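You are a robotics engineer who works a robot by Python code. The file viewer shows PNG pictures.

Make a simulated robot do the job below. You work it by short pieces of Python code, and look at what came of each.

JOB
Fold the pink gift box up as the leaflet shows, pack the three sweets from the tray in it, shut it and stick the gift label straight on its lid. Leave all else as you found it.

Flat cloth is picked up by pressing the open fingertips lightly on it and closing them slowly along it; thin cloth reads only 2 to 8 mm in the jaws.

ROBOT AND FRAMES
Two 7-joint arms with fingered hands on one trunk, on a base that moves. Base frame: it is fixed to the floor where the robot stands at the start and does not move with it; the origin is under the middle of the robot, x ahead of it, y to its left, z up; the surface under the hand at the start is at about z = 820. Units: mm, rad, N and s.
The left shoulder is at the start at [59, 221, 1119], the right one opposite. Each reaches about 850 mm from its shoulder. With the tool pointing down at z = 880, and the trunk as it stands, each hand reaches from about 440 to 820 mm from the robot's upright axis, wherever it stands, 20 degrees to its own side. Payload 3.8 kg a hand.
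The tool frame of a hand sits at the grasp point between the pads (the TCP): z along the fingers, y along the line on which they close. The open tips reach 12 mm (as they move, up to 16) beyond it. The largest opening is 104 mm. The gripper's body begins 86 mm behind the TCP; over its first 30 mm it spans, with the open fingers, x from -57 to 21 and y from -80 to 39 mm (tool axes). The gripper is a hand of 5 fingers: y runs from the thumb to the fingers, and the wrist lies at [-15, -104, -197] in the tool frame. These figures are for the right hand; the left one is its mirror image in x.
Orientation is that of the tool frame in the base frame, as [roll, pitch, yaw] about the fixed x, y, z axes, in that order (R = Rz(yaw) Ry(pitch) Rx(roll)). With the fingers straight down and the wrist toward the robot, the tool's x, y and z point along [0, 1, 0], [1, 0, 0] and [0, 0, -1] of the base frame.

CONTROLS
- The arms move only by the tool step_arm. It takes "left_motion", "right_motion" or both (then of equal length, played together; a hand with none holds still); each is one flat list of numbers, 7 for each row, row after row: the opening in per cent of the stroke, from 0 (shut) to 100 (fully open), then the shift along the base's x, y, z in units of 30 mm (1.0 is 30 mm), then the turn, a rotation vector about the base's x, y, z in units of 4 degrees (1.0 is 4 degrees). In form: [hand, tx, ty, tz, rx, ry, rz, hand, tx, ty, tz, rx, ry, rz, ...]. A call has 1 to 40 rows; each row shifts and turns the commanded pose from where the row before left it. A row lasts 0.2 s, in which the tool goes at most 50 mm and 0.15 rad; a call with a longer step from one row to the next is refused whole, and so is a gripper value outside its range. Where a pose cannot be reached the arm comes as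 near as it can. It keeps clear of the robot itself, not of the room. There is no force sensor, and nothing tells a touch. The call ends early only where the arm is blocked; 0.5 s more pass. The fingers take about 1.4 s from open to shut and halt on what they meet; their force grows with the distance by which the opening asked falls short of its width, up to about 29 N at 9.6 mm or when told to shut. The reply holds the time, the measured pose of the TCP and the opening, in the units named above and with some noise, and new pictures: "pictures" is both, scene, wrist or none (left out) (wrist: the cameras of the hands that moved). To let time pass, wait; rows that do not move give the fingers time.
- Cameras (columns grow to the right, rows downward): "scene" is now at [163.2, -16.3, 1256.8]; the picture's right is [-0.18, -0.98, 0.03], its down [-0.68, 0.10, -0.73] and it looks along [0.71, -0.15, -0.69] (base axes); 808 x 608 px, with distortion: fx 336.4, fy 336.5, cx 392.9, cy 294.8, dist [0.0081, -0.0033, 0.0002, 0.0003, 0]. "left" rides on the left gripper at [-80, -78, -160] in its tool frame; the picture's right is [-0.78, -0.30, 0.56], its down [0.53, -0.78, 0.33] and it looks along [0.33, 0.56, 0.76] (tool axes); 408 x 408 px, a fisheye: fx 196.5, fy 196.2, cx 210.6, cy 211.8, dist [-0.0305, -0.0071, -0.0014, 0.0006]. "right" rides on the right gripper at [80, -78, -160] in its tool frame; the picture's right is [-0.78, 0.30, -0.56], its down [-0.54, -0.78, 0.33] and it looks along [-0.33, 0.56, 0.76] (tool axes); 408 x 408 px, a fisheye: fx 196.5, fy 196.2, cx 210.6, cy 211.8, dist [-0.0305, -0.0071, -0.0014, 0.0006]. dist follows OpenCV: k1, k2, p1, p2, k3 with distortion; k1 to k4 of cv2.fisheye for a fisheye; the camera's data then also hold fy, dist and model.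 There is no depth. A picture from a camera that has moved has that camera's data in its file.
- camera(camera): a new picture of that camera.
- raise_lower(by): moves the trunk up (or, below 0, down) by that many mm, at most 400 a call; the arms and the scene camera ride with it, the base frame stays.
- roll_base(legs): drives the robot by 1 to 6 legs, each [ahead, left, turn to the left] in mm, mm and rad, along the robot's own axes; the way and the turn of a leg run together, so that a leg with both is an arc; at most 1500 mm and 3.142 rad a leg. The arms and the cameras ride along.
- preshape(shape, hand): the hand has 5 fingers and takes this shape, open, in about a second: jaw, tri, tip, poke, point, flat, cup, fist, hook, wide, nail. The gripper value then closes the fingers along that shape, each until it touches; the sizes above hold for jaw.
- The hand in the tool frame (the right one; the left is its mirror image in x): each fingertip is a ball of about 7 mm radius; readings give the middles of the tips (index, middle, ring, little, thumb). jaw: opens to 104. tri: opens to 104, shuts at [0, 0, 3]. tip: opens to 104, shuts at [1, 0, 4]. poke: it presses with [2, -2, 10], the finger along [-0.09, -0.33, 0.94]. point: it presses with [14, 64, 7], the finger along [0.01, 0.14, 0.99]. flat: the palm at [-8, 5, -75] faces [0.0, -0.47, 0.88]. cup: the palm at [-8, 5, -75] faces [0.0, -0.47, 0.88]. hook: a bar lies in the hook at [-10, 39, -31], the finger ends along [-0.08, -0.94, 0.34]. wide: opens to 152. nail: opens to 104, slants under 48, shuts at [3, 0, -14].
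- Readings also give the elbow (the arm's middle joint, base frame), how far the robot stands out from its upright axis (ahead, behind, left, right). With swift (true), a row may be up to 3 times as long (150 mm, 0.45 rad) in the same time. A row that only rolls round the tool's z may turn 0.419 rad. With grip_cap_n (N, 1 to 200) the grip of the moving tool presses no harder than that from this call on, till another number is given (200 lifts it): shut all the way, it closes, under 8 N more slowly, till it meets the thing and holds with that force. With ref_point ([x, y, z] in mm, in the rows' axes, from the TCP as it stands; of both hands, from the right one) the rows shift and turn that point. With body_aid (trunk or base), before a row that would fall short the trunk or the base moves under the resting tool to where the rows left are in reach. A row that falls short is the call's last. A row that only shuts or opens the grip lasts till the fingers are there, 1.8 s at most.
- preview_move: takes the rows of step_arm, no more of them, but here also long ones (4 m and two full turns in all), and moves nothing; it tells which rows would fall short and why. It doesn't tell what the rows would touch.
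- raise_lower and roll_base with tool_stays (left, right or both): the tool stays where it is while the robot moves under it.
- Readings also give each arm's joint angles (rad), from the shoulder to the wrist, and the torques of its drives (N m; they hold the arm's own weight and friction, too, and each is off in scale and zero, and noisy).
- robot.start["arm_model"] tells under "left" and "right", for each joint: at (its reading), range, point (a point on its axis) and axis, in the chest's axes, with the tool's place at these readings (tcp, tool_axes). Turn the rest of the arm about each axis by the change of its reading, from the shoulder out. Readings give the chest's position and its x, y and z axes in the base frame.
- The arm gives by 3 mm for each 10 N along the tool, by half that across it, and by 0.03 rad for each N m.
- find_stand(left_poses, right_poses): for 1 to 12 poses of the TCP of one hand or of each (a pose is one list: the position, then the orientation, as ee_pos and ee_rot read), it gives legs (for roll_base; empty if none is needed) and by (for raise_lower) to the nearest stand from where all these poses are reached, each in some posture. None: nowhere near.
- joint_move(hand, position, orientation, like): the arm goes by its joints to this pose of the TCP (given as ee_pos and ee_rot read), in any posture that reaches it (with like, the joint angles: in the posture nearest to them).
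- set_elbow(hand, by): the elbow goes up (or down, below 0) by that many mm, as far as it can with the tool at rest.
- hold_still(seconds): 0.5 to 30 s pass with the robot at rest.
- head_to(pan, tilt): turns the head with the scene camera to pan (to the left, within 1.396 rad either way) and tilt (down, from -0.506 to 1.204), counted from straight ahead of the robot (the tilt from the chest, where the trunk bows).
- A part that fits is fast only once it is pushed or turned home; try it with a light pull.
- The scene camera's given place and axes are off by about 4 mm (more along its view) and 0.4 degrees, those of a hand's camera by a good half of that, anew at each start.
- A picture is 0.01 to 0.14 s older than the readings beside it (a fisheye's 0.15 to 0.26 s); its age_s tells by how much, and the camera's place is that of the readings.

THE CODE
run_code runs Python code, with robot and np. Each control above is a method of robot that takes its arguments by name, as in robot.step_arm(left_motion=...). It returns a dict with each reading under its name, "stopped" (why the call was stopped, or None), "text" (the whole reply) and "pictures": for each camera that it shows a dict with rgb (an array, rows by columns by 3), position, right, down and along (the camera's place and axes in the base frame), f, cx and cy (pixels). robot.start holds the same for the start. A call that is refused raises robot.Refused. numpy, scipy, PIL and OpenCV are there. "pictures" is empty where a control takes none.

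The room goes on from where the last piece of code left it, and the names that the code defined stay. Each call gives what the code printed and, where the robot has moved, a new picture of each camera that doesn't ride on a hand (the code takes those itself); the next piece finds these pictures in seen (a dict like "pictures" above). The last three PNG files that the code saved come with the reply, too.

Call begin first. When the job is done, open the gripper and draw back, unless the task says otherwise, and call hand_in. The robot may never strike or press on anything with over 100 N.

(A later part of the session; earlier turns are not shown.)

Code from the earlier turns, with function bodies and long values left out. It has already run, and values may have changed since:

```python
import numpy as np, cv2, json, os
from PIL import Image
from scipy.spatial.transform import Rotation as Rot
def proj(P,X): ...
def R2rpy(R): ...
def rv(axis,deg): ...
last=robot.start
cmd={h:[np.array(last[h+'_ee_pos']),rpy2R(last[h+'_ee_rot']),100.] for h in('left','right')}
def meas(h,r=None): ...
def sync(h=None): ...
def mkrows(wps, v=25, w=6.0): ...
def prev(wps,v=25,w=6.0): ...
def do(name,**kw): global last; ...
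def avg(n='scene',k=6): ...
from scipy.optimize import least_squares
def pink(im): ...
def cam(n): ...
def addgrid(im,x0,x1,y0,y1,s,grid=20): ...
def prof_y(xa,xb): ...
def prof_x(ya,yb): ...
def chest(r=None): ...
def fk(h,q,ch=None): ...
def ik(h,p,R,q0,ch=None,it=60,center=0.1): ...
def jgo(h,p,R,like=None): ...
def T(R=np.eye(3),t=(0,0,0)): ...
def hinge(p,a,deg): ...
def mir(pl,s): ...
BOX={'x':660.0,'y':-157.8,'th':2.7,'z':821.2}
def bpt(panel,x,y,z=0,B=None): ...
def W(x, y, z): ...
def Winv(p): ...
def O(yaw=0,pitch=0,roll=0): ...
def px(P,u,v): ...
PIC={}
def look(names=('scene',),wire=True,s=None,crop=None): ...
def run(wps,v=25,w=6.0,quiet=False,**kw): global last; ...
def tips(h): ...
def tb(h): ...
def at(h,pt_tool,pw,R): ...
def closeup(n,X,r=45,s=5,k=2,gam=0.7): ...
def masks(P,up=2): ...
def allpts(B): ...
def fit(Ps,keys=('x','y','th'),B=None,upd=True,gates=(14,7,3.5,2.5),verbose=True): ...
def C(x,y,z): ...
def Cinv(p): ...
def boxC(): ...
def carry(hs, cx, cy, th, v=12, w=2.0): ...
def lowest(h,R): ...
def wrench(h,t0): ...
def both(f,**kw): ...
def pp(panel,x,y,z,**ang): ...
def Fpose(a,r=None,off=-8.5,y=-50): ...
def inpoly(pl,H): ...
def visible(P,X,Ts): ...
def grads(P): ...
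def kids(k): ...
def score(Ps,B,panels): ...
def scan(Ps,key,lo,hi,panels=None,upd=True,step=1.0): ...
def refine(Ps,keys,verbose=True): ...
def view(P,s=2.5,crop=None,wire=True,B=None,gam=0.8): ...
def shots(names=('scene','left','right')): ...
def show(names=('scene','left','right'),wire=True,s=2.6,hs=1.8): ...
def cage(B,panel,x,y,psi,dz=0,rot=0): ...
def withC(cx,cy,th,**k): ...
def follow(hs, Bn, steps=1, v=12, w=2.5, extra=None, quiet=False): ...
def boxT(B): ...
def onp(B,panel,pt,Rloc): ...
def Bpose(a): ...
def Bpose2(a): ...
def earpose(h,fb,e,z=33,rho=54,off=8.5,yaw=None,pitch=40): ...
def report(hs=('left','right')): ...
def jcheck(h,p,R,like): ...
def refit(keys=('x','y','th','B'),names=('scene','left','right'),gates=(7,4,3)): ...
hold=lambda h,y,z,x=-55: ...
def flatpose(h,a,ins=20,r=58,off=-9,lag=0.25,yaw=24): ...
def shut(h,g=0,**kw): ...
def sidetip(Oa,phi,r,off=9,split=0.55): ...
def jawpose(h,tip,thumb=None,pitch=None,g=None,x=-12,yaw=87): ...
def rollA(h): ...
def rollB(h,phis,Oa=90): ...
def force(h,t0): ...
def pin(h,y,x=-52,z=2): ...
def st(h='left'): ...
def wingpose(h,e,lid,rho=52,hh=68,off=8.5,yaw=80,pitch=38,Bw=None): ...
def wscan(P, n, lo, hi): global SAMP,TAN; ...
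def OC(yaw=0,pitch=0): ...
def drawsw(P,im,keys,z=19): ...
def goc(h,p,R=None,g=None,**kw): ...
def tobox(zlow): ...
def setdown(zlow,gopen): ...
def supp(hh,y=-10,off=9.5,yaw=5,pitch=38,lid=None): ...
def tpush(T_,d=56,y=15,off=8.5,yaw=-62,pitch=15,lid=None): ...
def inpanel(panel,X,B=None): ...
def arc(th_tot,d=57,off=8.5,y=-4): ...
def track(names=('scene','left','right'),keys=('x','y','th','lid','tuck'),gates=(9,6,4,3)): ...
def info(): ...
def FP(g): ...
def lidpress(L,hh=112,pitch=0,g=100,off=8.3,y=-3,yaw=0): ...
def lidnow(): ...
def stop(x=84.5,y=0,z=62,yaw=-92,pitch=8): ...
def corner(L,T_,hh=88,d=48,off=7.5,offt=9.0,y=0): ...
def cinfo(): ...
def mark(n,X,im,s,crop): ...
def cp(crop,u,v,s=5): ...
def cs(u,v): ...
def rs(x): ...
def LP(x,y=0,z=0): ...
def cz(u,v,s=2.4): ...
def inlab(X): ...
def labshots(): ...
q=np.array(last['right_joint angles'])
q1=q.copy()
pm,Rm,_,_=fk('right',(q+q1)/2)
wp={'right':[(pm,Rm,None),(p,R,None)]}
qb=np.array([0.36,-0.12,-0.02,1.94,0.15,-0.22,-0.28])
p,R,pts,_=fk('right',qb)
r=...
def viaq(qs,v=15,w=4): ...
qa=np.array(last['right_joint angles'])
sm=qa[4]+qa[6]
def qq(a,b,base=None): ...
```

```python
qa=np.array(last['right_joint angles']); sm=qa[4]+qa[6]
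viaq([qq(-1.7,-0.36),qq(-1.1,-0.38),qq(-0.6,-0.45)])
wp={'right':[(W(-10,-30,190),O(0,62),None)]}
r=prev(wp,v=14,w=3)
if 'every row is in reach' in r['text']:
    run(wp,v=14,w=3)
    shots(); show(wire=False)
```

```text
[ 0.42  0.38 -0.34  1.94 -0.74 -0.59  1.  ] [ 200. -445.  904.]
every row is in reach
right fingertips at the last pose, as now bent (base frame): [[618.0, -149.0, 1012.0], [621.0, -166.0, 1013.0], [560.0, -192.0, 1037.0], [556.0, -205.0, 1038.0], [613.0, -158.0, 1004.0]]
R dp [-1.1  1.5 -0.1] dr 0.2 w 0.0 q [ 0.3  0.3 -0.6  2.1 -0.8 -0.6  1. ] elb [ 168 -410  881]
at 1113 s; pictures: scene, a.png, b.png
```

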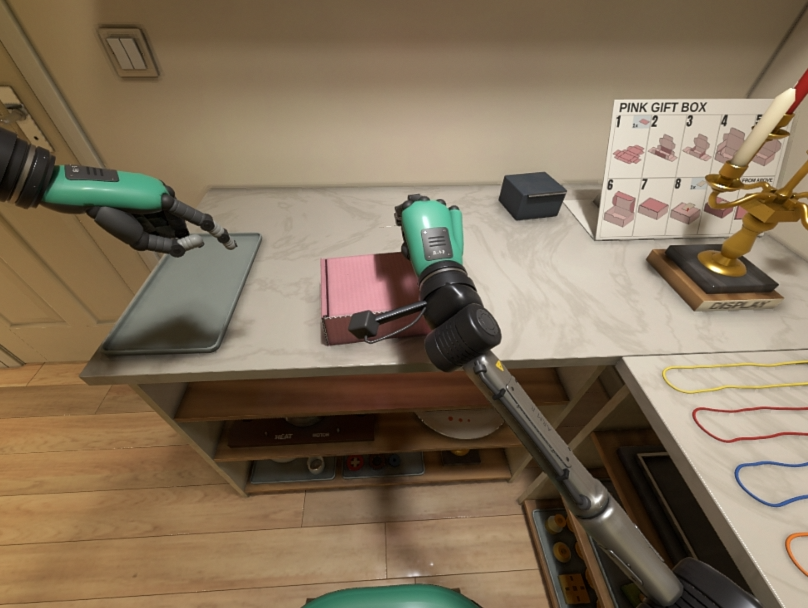

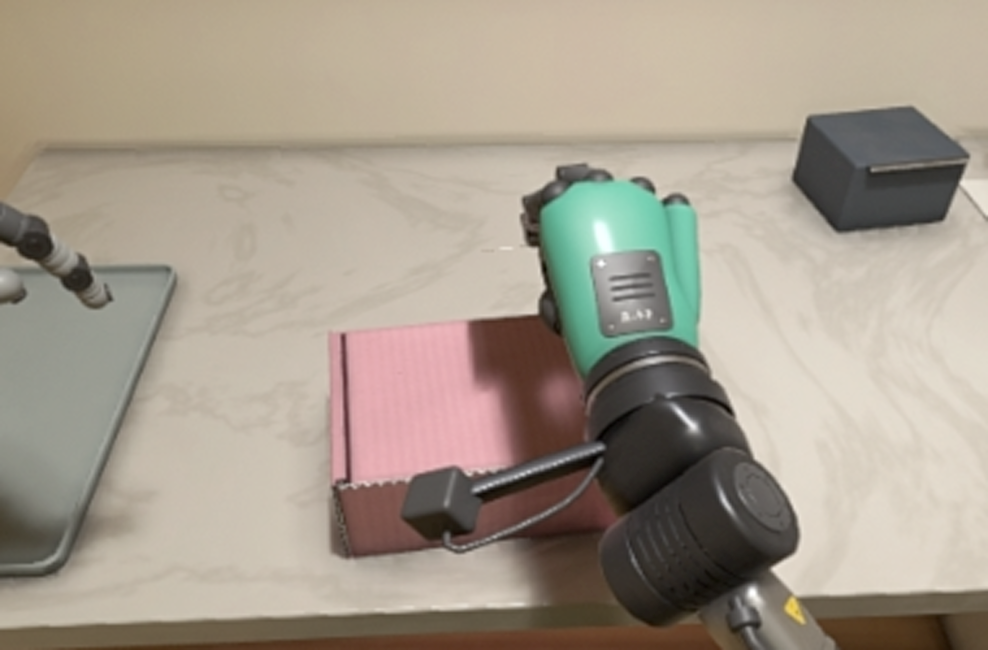

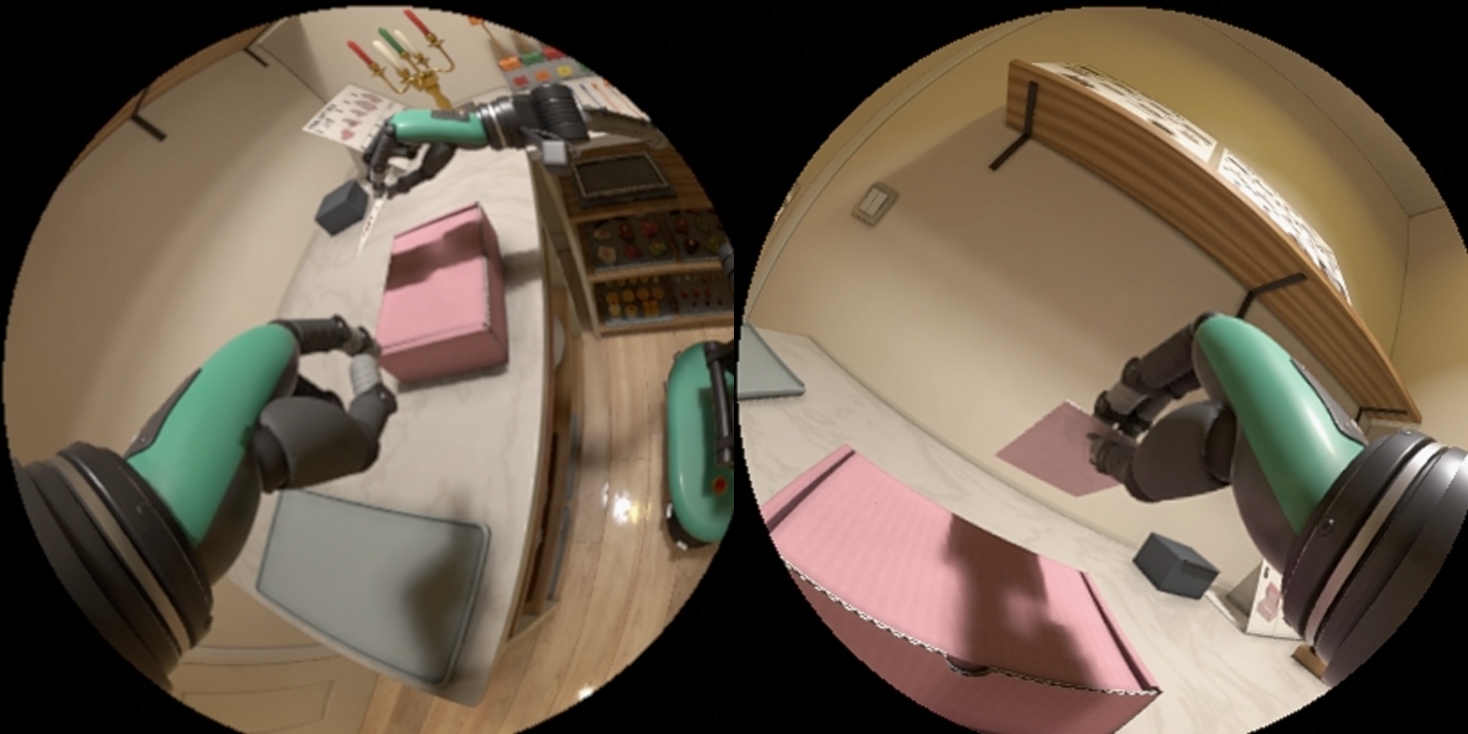

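```python
wp={'left':[stop(110,105,200,yaw=-85,pitch=15)],'right':[(W(-30,0,150),O(0,62),None)]}
r=prev(wp,v=14,w=3)
if 'every row is in reach' in r['text']:
    run(wp,v=14,w=3); do('hold_still',seconds=0.5)
    Ps=[avg(n,4) for n in ('scene','left','right')]
    for n,P in zip(('scene','left','right'),Ps): PIC[n]=P
    fit(Ps,keys=('x','y','th'),gates=(6,4,3))
    X=W(10,0,110); CR={}
    for n,r_,s_,f in (('left',80,6,'a.png'),('right',80,6,'b.png'),('scene',80,6,'c.png')):
        c=proj(PIC[n],X).astype(int); CR[n]=(c[0]-r_,c[1]-r_,c[0]+r_,c[1]+r_)
        Image.fromarray(view(PIC[n],s=s_,crop=CR[n],wire=True)).save(f)
    print(CR)
```

```text
left hand would fall short: row 16 (row 16: the arm is stretched; short by 5.0 mm and 0.017 rad; the last pose is in reach with the trunk moved by -50.0 mm; with body_aid the robot looks for a place from which the rows are in reach)
left fingertips at the last pose, as now bent (base frame): [[710.0, -6.0, 1018.0], [713.0, 79.0, 1056.0], [726.0, 87.0, 1060.0], [738.0, 91.0, 1064.0], [698.0, 29.0, 1036.0]]
right fingertips at the last pose, as now bent (base frame): [[594.0, -124.0, 972.0], [597.0, -141.0, 973.0], [536.0, -167.0, 997.0], [532.0, -180.0, 998.0], [589.0, -133.0, 964.0]]
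at 1113 s; pictures: scene
```

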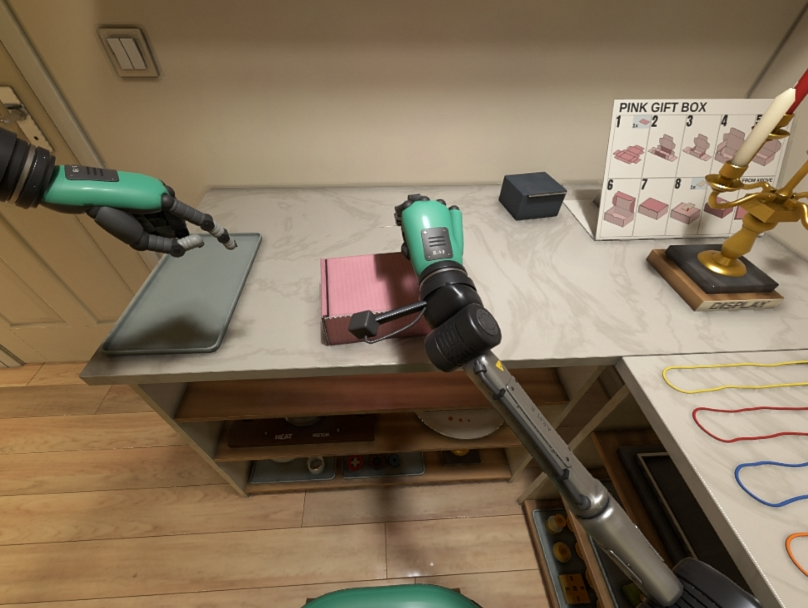

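```python
r=do('roll_base',legs=[[30,0,0]]); sync()
wp={'left':[stop(95,80,195,yaw=-85,pitch=12)],'right':[(W(-30,0,150),O(0,62),None)]}
r=prev(wp,v=14,w=3)
def labviews(X=None,r_=80,s_=6,wire=False):
    global CR
    X=W(10,0,110) if X is None else X; CR={}
    for n,f in (('left','a.png'),('right','b.png'),('scene','c.png')):
        c=proj(PIC[n],X).astype(int); c=np.clip(c,r_,np.array(PIC[n]['rgb'].shape[1::-1])-r_); CR[n]=(int(c[0]-r_),int(c[1]-r_),int(c[0]+r_),int(c[1]+r_))
        Image.fromarray(view(PIC[n],s=s_,crop=CR[n],wire=wire)).save(f)
    print(CR)
def snap(k=4):
    Ps=[avg(n,k) for n in ('scene','left','right')]
    for n,P in zip(('scene','left','right'),Ps): PIC[n]=P
    return Ps
if 'every row is in reach' in r['text']:
    run(wp,v=14,w=3); do('hold_still',seconds=0.5)
    Ps=snap(); labviews()
```

```text
every row is in reach
left fingertips at the last pose, as now bent (base frame): [[701.0, -32.0, 1013.0], [704.0, 51.0, 1055.0], [718.0, 58.0, 1060.0], [729.0, 62.0, 1063.0], [689.0, 2.0, 1033.0]]
right fingertips at the last pose, as now bent (base frame): [[593.0, -126.0, 973.0], [596.0, -142.0, 974.0], [535.0, -169.0, 998.0], [531.0, -181.0, 999.0], [589.0, -134.0, 965.0]]
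L dp [ 0.5  0.6 -0.7] dr 0.3 w 96.2 q [ 1.5  0.5 -1.1  0.9  2.  -1.3 -1.1] elb [ 354  223 1124]
R dp [-0.7 -0.7  0.5] dr 0.4 w 0.0 q [ 0.1  0.2 -0.6  2.1 -1.1 -0.6  1.1] elb [ 139 -389  868]
{'left': (194, 81, 354, 241), 'right': (99, 186, 259, 346), 'scene': (306, 189, 466, 349)}
at 1118 s; pictures: scene, a.png, b.png, c.png
```

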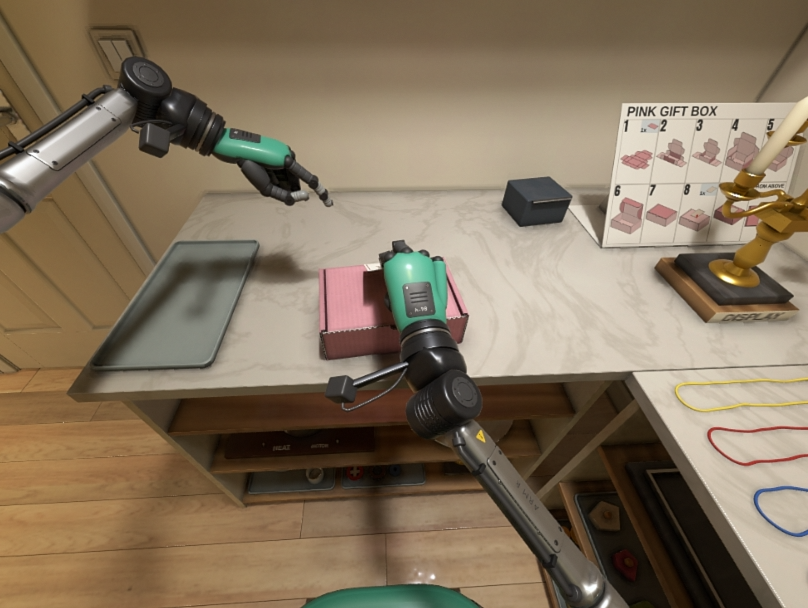

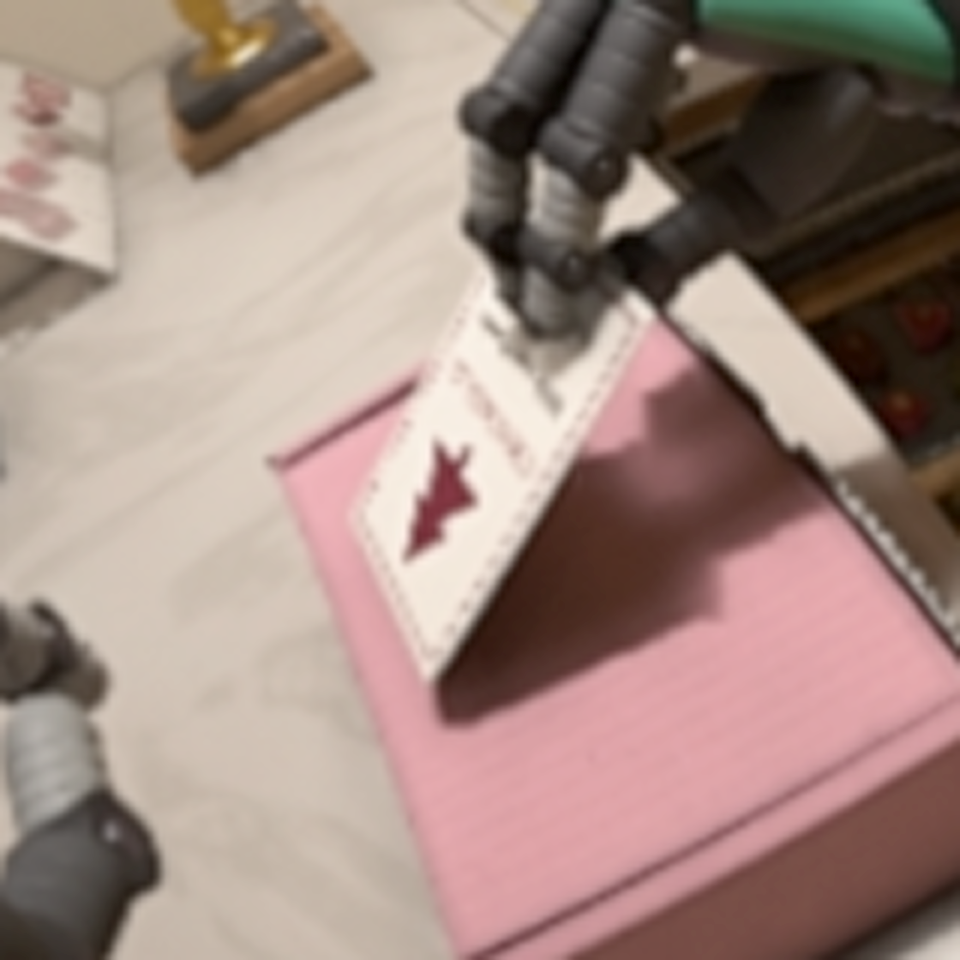

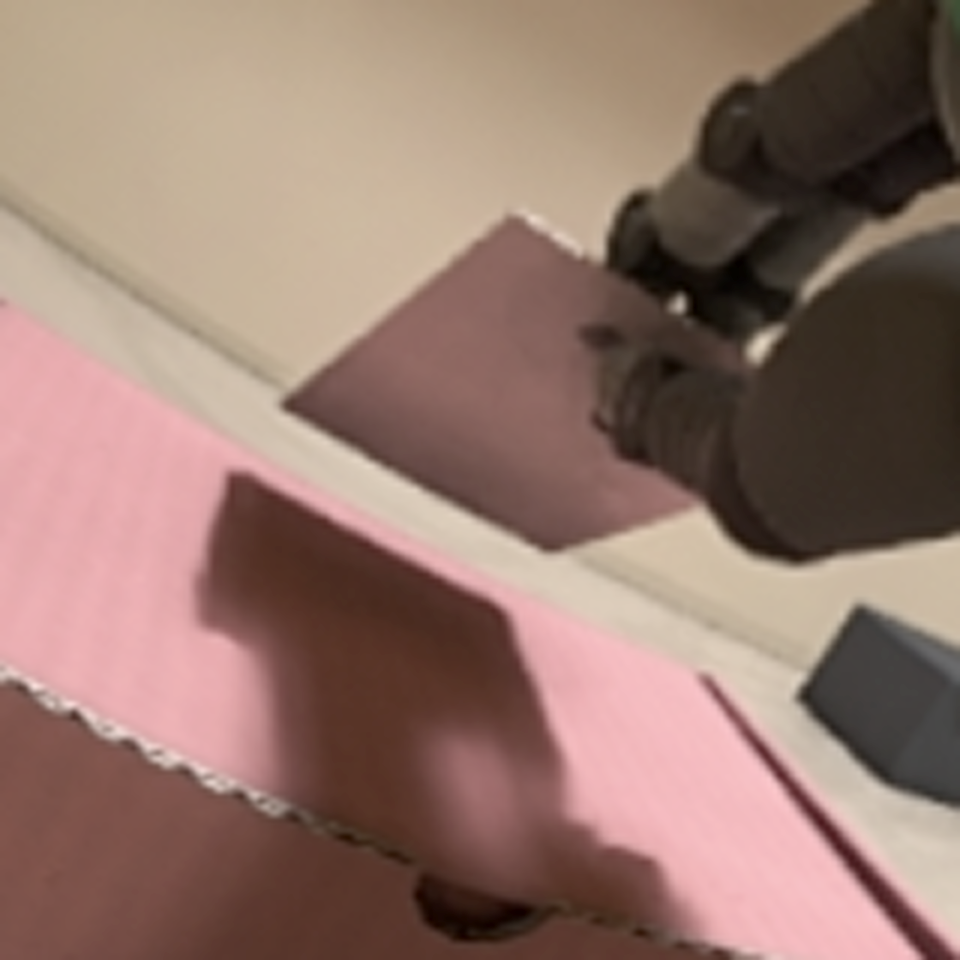

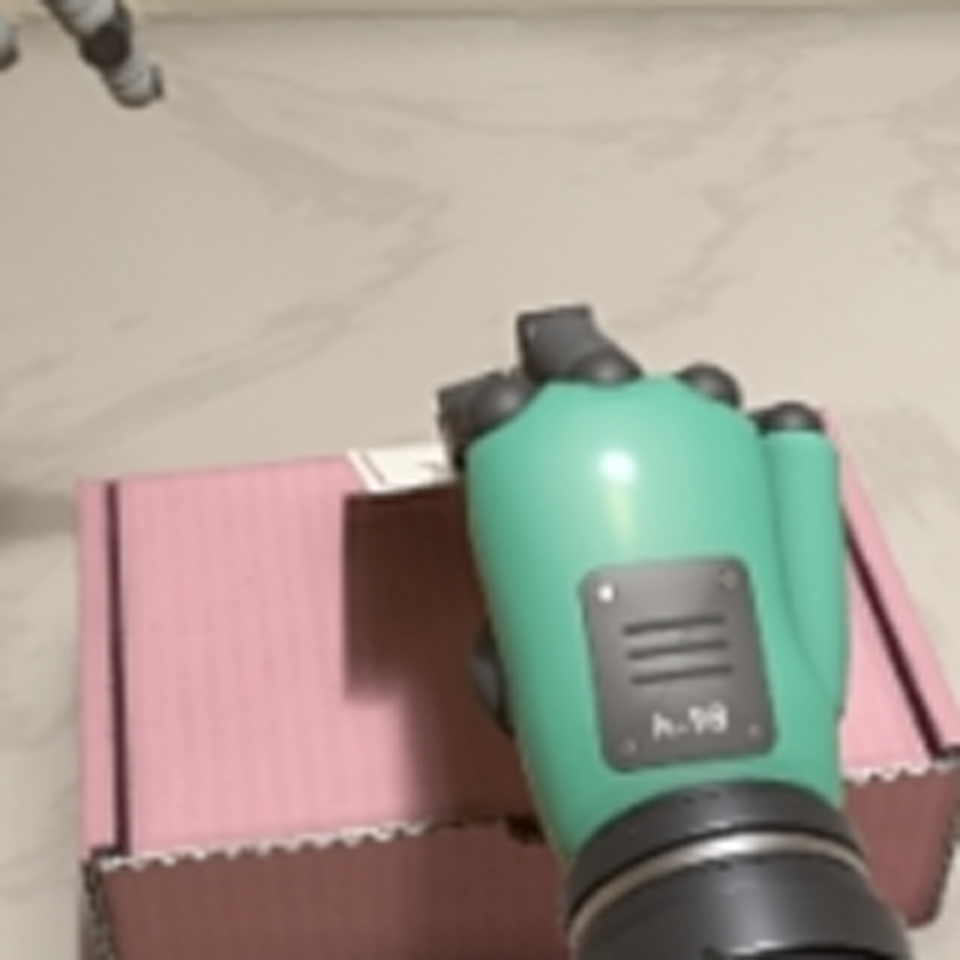

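```python
fit([PIC[n] for n in ('scene','left','right')],keys=('x','y','th'),gates=(5,3,2.5))
LL,LW=114.5,75.7
def lcorner(x,s): return x[:3]+Rot.from_euler('xyz',x[3:],degrees=True).as_matrix()@np.array([s[0]*LL/2,s[1]*LW/2,0])
def labfit(o,x0):
    def rs(x): return np.concatenate([proj(PIC[n],W(*lcorner(x,s)))-np.array(cp(CR[n],u,v,6)) for n,u,v,s in o])
    s_=least_squares(rs,x0); print('label in box frame: centre',s_.x[:3].round(1),'roll,pitch,yaw',s_.x[3:].round(1),'res',s_.fun.round(1))
    for s in ((1,1),(1,-1),(-1,1),(-1,-1)): print('  ',s,lcorner(s_.x,s).round(1))
    return s_.x
xl=labfit([('left',347,517,(1,-1)),('left',428,688,(1,1)),('left',657,310,(-1,1)),('right',514,211,(-1,1)),('right',279,405,(1,1)),('right',553,552,(1,-1)),('scene',345,452,(1,1)),('scene',368,493,(-1,1))],np.array([10,0,120,0,35,0.]))
Rl=rv([0,0,1],BOX['th'])@Rot.from_euler('xyz',xl[3:],degrees=True).as_matrix(); pl=W(*xl[:3])
pm,Rm=meas('right'); Rrel=Rm.T@Rl; prel=Rm.T@(pl-pm); print(prel.round(1),Rrel.round(2))
print(tb('right'))
show(wire=True,s=3)
```

```text
fit {'x': '620.0±0.2', 'y': '-128.4±0.2', 'th': '9.1±0.1'} n [148, 136, 191] rms 0.91
label in box frame: centre [  4.1  -1.2 126.3] roll,pitch,yaw [-0.8 34.4 -0.2] res [ 0.2 -0.3 -0.5 -0.3  0.1  0.9  1.   0.  -0.3  0.4  0.1 -0.  -0.8  0.
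 -0.7  0.1]
   (1, 1) [51.2 36.5 93.5]
   (1, -1) [ 51.6 -39.2  94.4]
   (-1, 1) [-43.3  36.8 158.1]
   (-1, -1) [-43.  -38.9 159.1]
[-0.7 -5.1 42.1] [[-0.01  1.    0.01]
 [-0.11 -0.01  0.99]
 [ 0.99  0.01  0.11]]
[[-25.    6.3 152.9]
 [-25.3  -9.7 153.5]
 [-89.7 -25.9 178. ]
 [-96.6 -37.9 178.2]
 [-31.8  -1.5 145. ]]
at 1118 s; pictures: a.png, b.png
```

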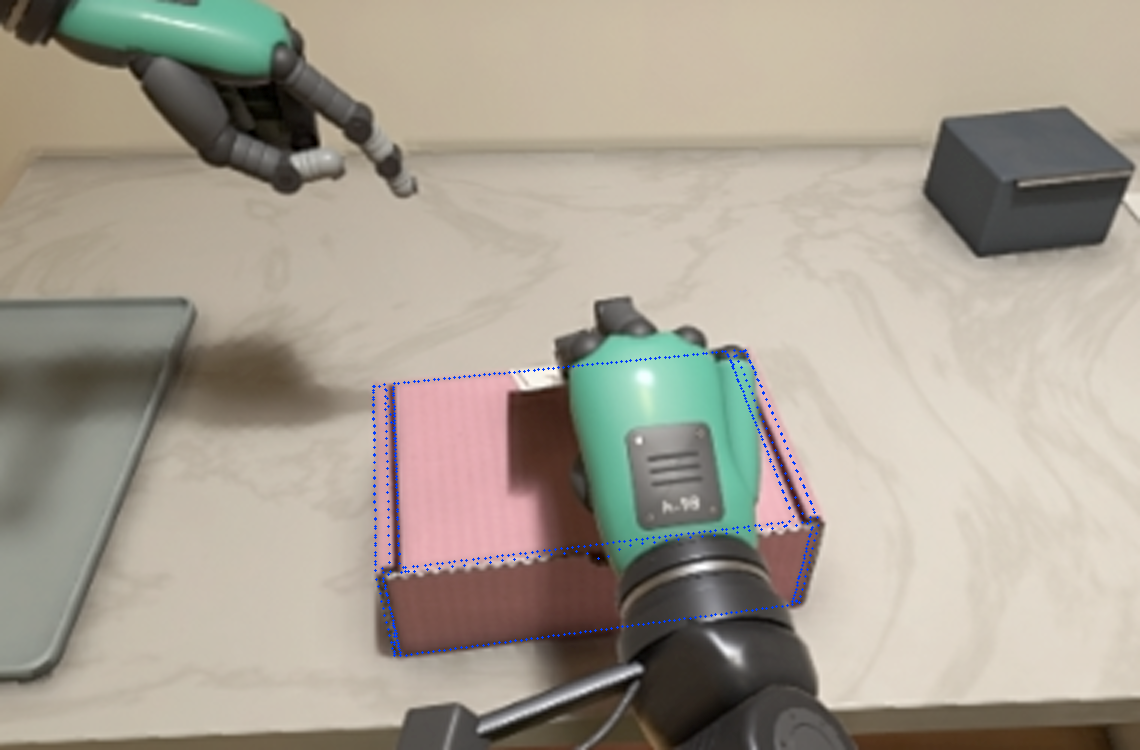

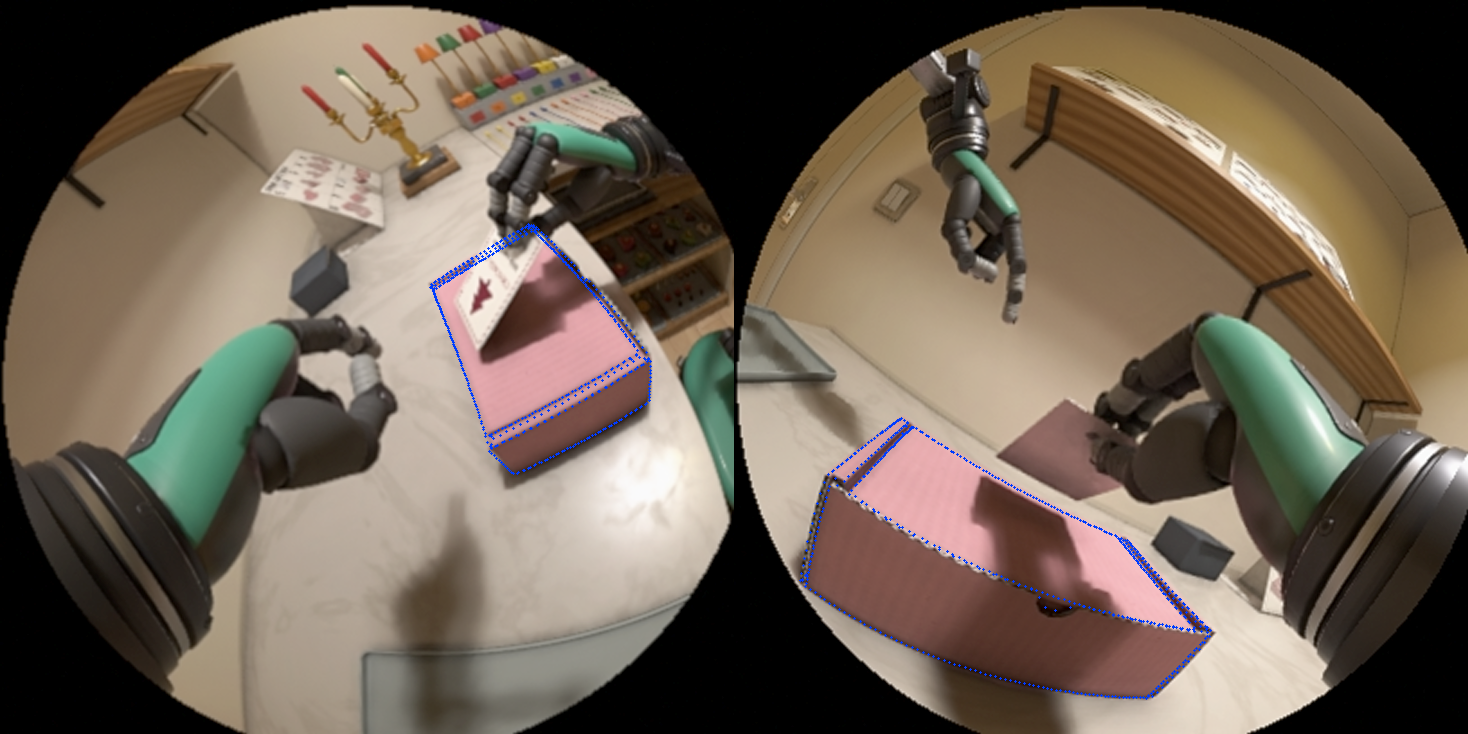

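```python
def side(P,y=0,x0=-160,x1=80,z0=50,z1=220,s=5):
    xs=x0+np.arange(int((x1-x0)*s))/s; zs=z1-np.arange(int((z1-z0)*s))/s
    Z,X=np.meshgrid(zs,xs,indexing='ij')
    pts=W(0,0,0)+np.stack([X,np.full_like(X,y),Z],-1)@rv([0,0,1],BOX['th']).T
    uv=proj(P,pts).astype(np.float32); im=np.ascontiguousarray(cv2.remap(P['rgb'],uv[...,0],uv[...,1],cv2.INTER_CUBIC))
    im=(255*(im/255.)**0.6).astype(np.uint8)
    for x in range(int(np.ceil(x0/20)*20),x1,20):
        cv2.putText(im,str(x),(int((x-x0)*s)-10,12),0,0.4,(0,0,255),1)
        for z in range(int(np.ceil(z0/20)*20),z1,20):
            cv2.circle(im,(int((x-x0)*s),int((z1-z)*s)),2,(0,0,255),-1); cv2.putText(im,str(z),(2,int((z1-z)*s)+4),0,0.4,(0,0,255),1)
    return im
Image.fromarray(side(PIC['left'])).save('a.png'); Image.fromarray(side(PIC['right'],x0=-130)).save('b.png'); print(Winv(PIC['left']['position']).round(),Winv(PIC['right']['position']).round(),Winv(meas('right')[0]).round(1))
```

```text
[ 12. 243. 318.] [-207.   78.  154.] [-30.7  -0.8 150.5]
at 1118 s; pictures: a.png, b.png
```

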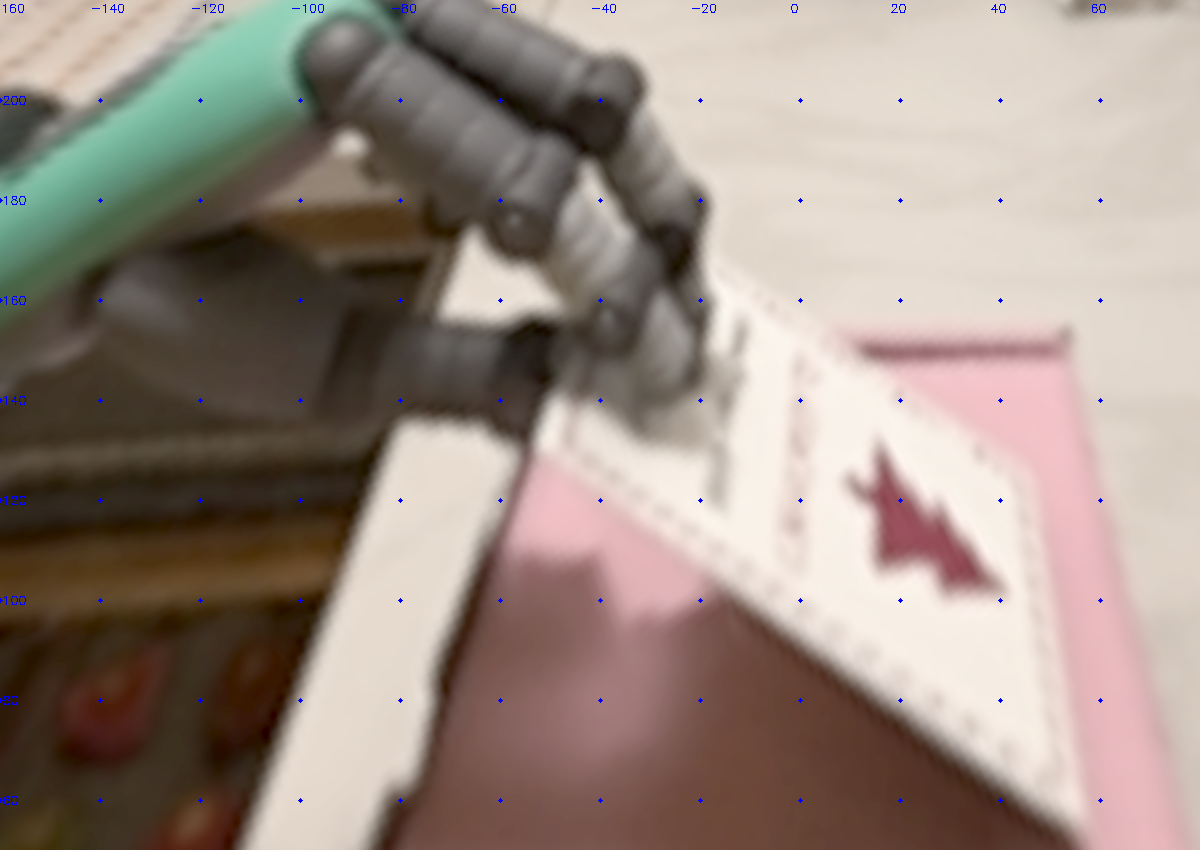

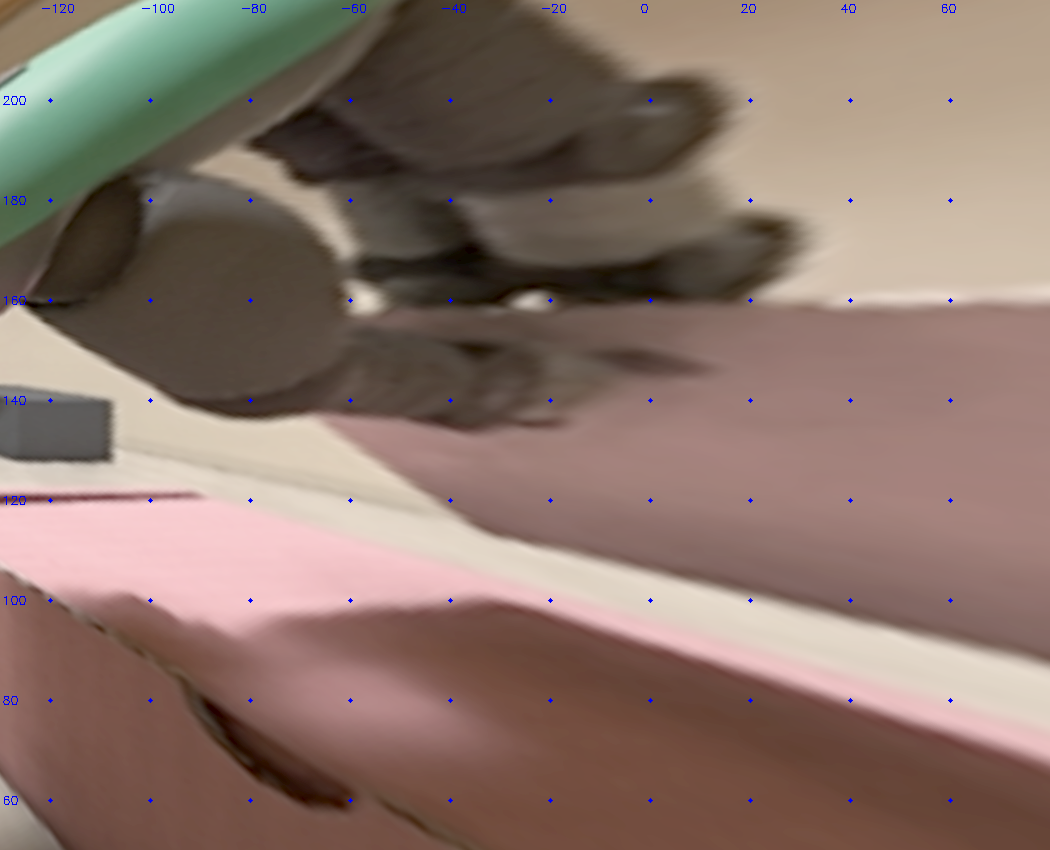

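```python
def labpose(far,tilt,yaw=0,roll=0):
    Rl=rv([0,0,1],BOX['th'])@Rot.from_euler('xyz',[roll,tilt,yaw],degrees=True).as_matrix()
    pl=W(*far)-Rl@np.array([LL/2,0,0]); R=Rl@Rrel.T
    return pl-R@prel,R
e=meas('right')[0]-cmd['right'][0]
p1,R1=labpose((58.3,0,90),28); p2,R2=labpose((58.3,0,77.5),28)
wp={'right':[(p1-e,R1,None),(p2-e,R2,None)],'left':[stop(85,60,170,yaw=-85,pitch=14),None]}
r=prev(wp,v=5,w=1.5)
def predict():
    pm,Rm=meas('right'); Rl=rv([0,0,1],-BOX['th'])@Rm@Rrel
    return np.r_[Winv(pm+Rm@prel),Rot.from_matrix(Rl).as_euler('xyz',degrees=True)]
if 'every row is in reach' in r['text']:
    run(wp,v=5,w=1.5); do('hold_still',seconds=0.5)
    Ps=snap(); labviews(W(10,0,95)); xp=predict(); print(xp.round(1))
    for n in CR: print(n,[((proj(PIC[n],W(*lcorner(xp,s)))-CR[n][:2]+0.5)*6-0.5).round().tolist() for s in ((1,1),(1,-1),(-1,1),(-1,-1))])
```

```text
every row is in reach
left fingertips at the last pose, as now bent (base frame): [[695.0, -54.0, 988.0], [698.0, 30.0, 1027.0], [712.0, 38.0, 1031.0], [723.0, 42.0, 1035.0], [683.0, -19.0, 1006.0]]
right fingertips at the last pose, as now bent (base frame): [[595.0, -124.0, 948.0], [597.0, -141.0, 948.0], [534.0, -168.0, 965.0], [529.0, -180.0, 965.0], [590.0, -133.0, 938.0]]
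R dp [-0.3 -0.8  0.8] dr 0.3 w 0.0 q [ 0.1  0.2 -0.6  2.  -1.5 -0.6  1.5] elb [ 134 -398  870]
L dp [-1.8  1.3 -1.4] dr 0.4 w 96.2 q [ 1.4  0.5 -1.1  0.9  2.  -1.3 -1.1] elb [ 352  227 1104]
{'left': (192, 89, 352, 249), 'right': (104, 183, 264, 343), 'scene': (306, 196, 466, 356)}
[ 7.800e+00 -1.000e-01  1.046e+02 -3.000e-01  2.810e+01 -2.000e-01]
left [[395.0, 721.0], [327.0, 535.0], [684.0, 346.0], [544.0, 208.0]]
right [[249.0, 423.0], [526.0, 568.0], [493.0, 225.0], [869.0, 454.0]]
scene [[337.0, 438.0], [585.0, 413.0], [364.0, 534.0], [664.0, 502.0]]
at 1121 s; pictures: scene, a.png, b.png, c.png
```

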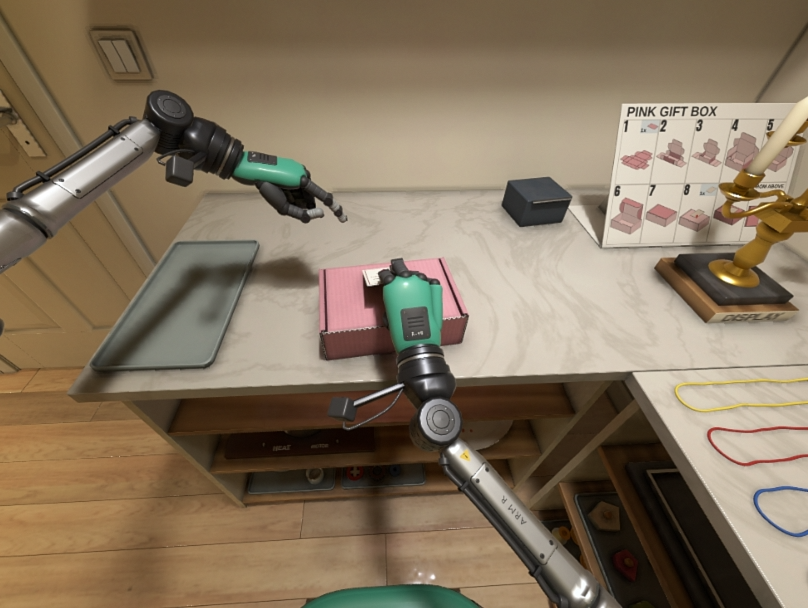

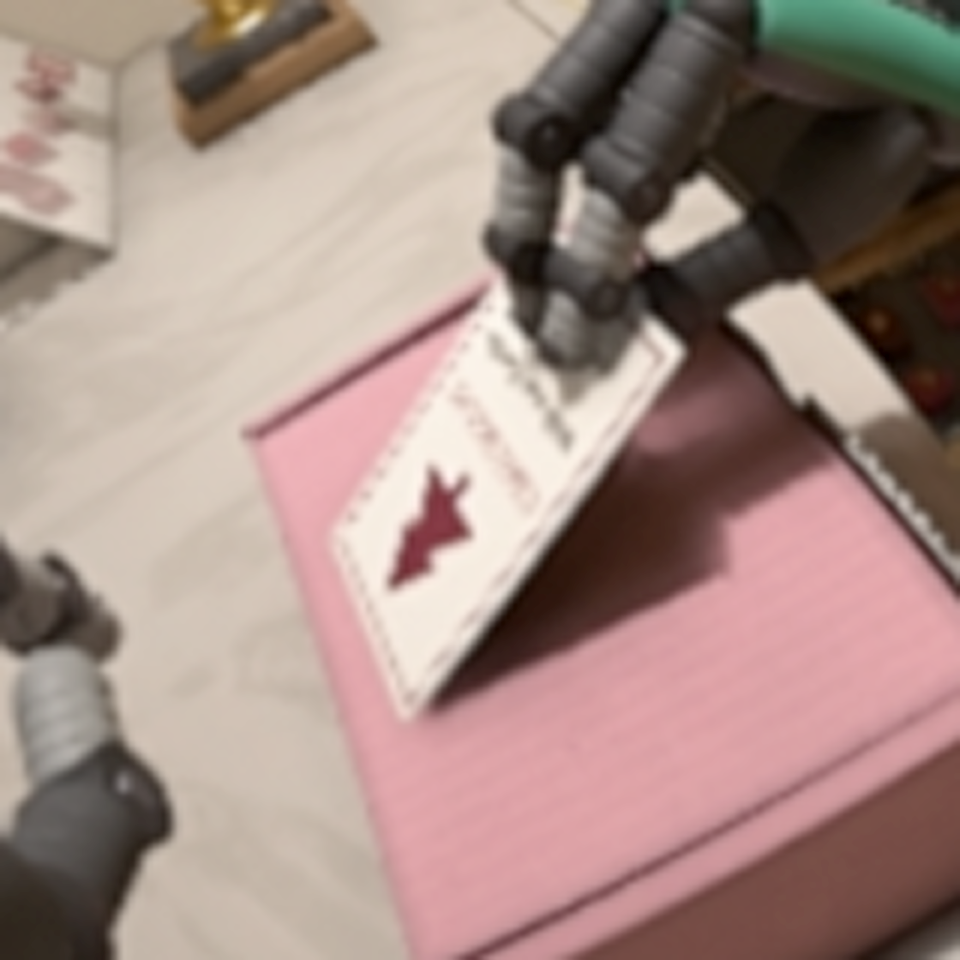

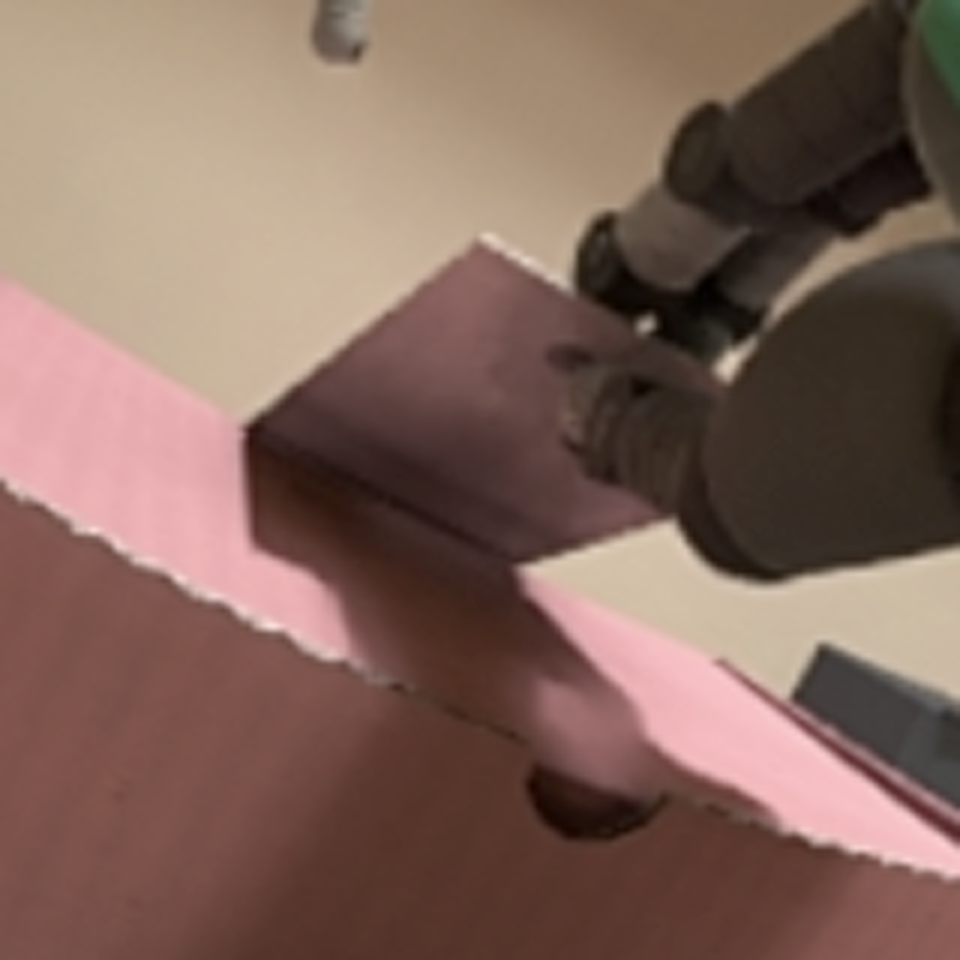

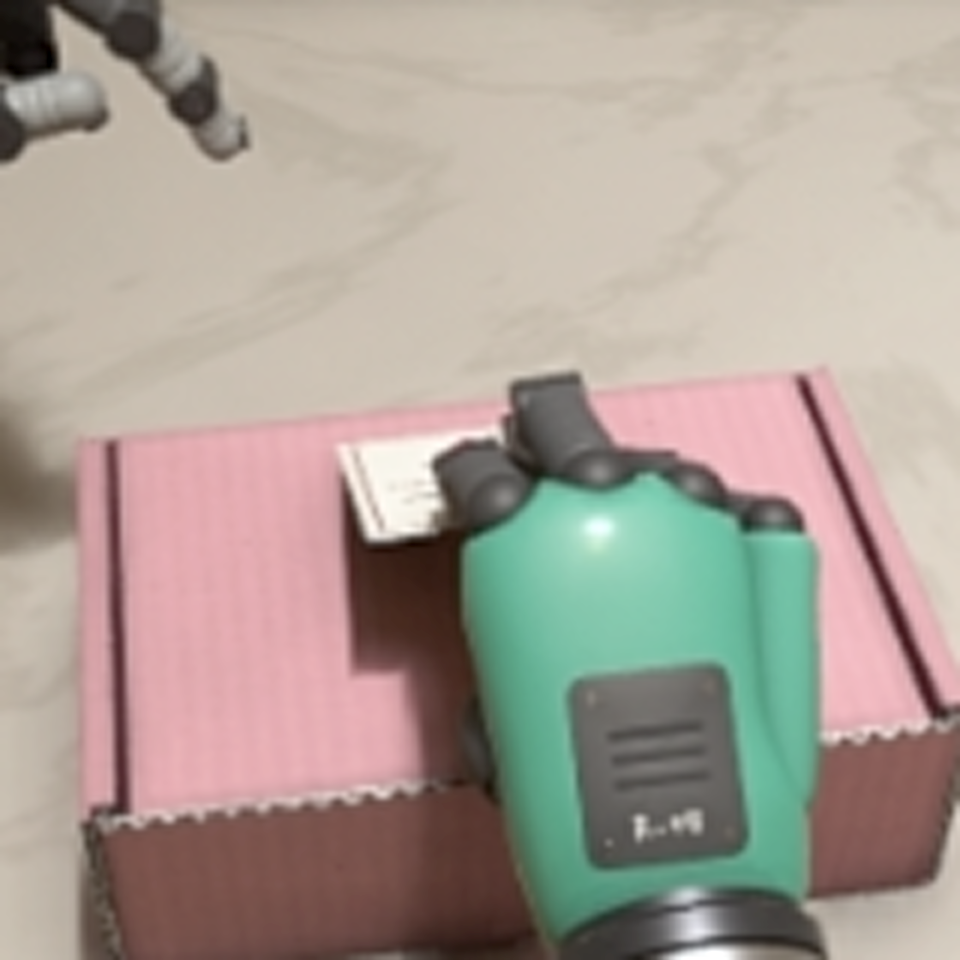

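```python
xl=labfit([('left',327,539,(1,-1)),('left',405,724,(1,1)),('left',688,350,(-1,1)),('right',483,234,(-1,1)),('right',243,428,(1,1)),('right',520,567,(1,-1)),('scene',337,445,(1,1)),('scene',367,542,(-1,1))],xp)
pm,Rm=meas('right'); PIN=np.array([0,0,2.6]); pw=Winv(pm+Rm@PIN); far=(lcorner(xl,(1,1))+lcorner(xl,(1,-1)))/2
rad=np.hypot(*(pw-far)[[0,2]]); ang=np.degrees(np.arctan2(pw[2]-far[2],far[0]-pw[0])); print(pw.round(1),far.round(1),rad,ang)
e=meas('right')[0]-cmd['right'][0]
R0=cmd['right'][1].copy(); yb=rv([0,0,1],BOX['th'])@np.array([0,1.,0])
def lay(a,dp=0,fx=58.3,fy=0.0,g=None,dz=0,dx=0):
    R=rv(yb,dp)@R0
    p=W(fx-rad*np.cos(np.radians(a))+dx,pw[1]-far[1]+fy,74.3+rad*np.sin(np.radians(a))+dz)
    return (p-R@PIN-e,R,g)
run({'right':[lay(ang),lay(ang-3),lay(ang-6,0.5),lay(19,1)]},v=2,w=1)
do('hold_still',seconds=0.5); Ps=snap(); labviews(W(10,0,90))
```

```text
label in box frame: centre [  7.7   0.4 103.5] roll,pitch,yaw [-1.6 28.2  0.1] res [-0.  -0.1 -0.4  0.4  0.4  0.3  0.7  0.1 -0.2  0.2  0.3  0.1 -0.3 -0.
 -0.6 -0.1]
   (1, 1) [57.6 38.4 75.6]
   (1, -1) [ 58.8 -37.3  77.4]
   (-1, 1) [-43.3  38.2 129.7]
   (-1, -1) [-42.2 -37.5 131.5]
[-27.    0.3 123.9] [58.2  0.5 76.5] 97.51143606892474 29.11446000009368
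R dp [0.4 0.7 0.2] dr 0.2 w 0.0 q [ 0.1  0.2 -0.6  2.  -1.6 -0.6  1.6] elb [ 125 -404  871]
{'left': (194, 91, 354, 251), 'right': (108, 171, 268, 331), 'scene': (306, 199, 466, 359)}
at 1124 s; pictures: scene, a.png, b.png, c.png
```

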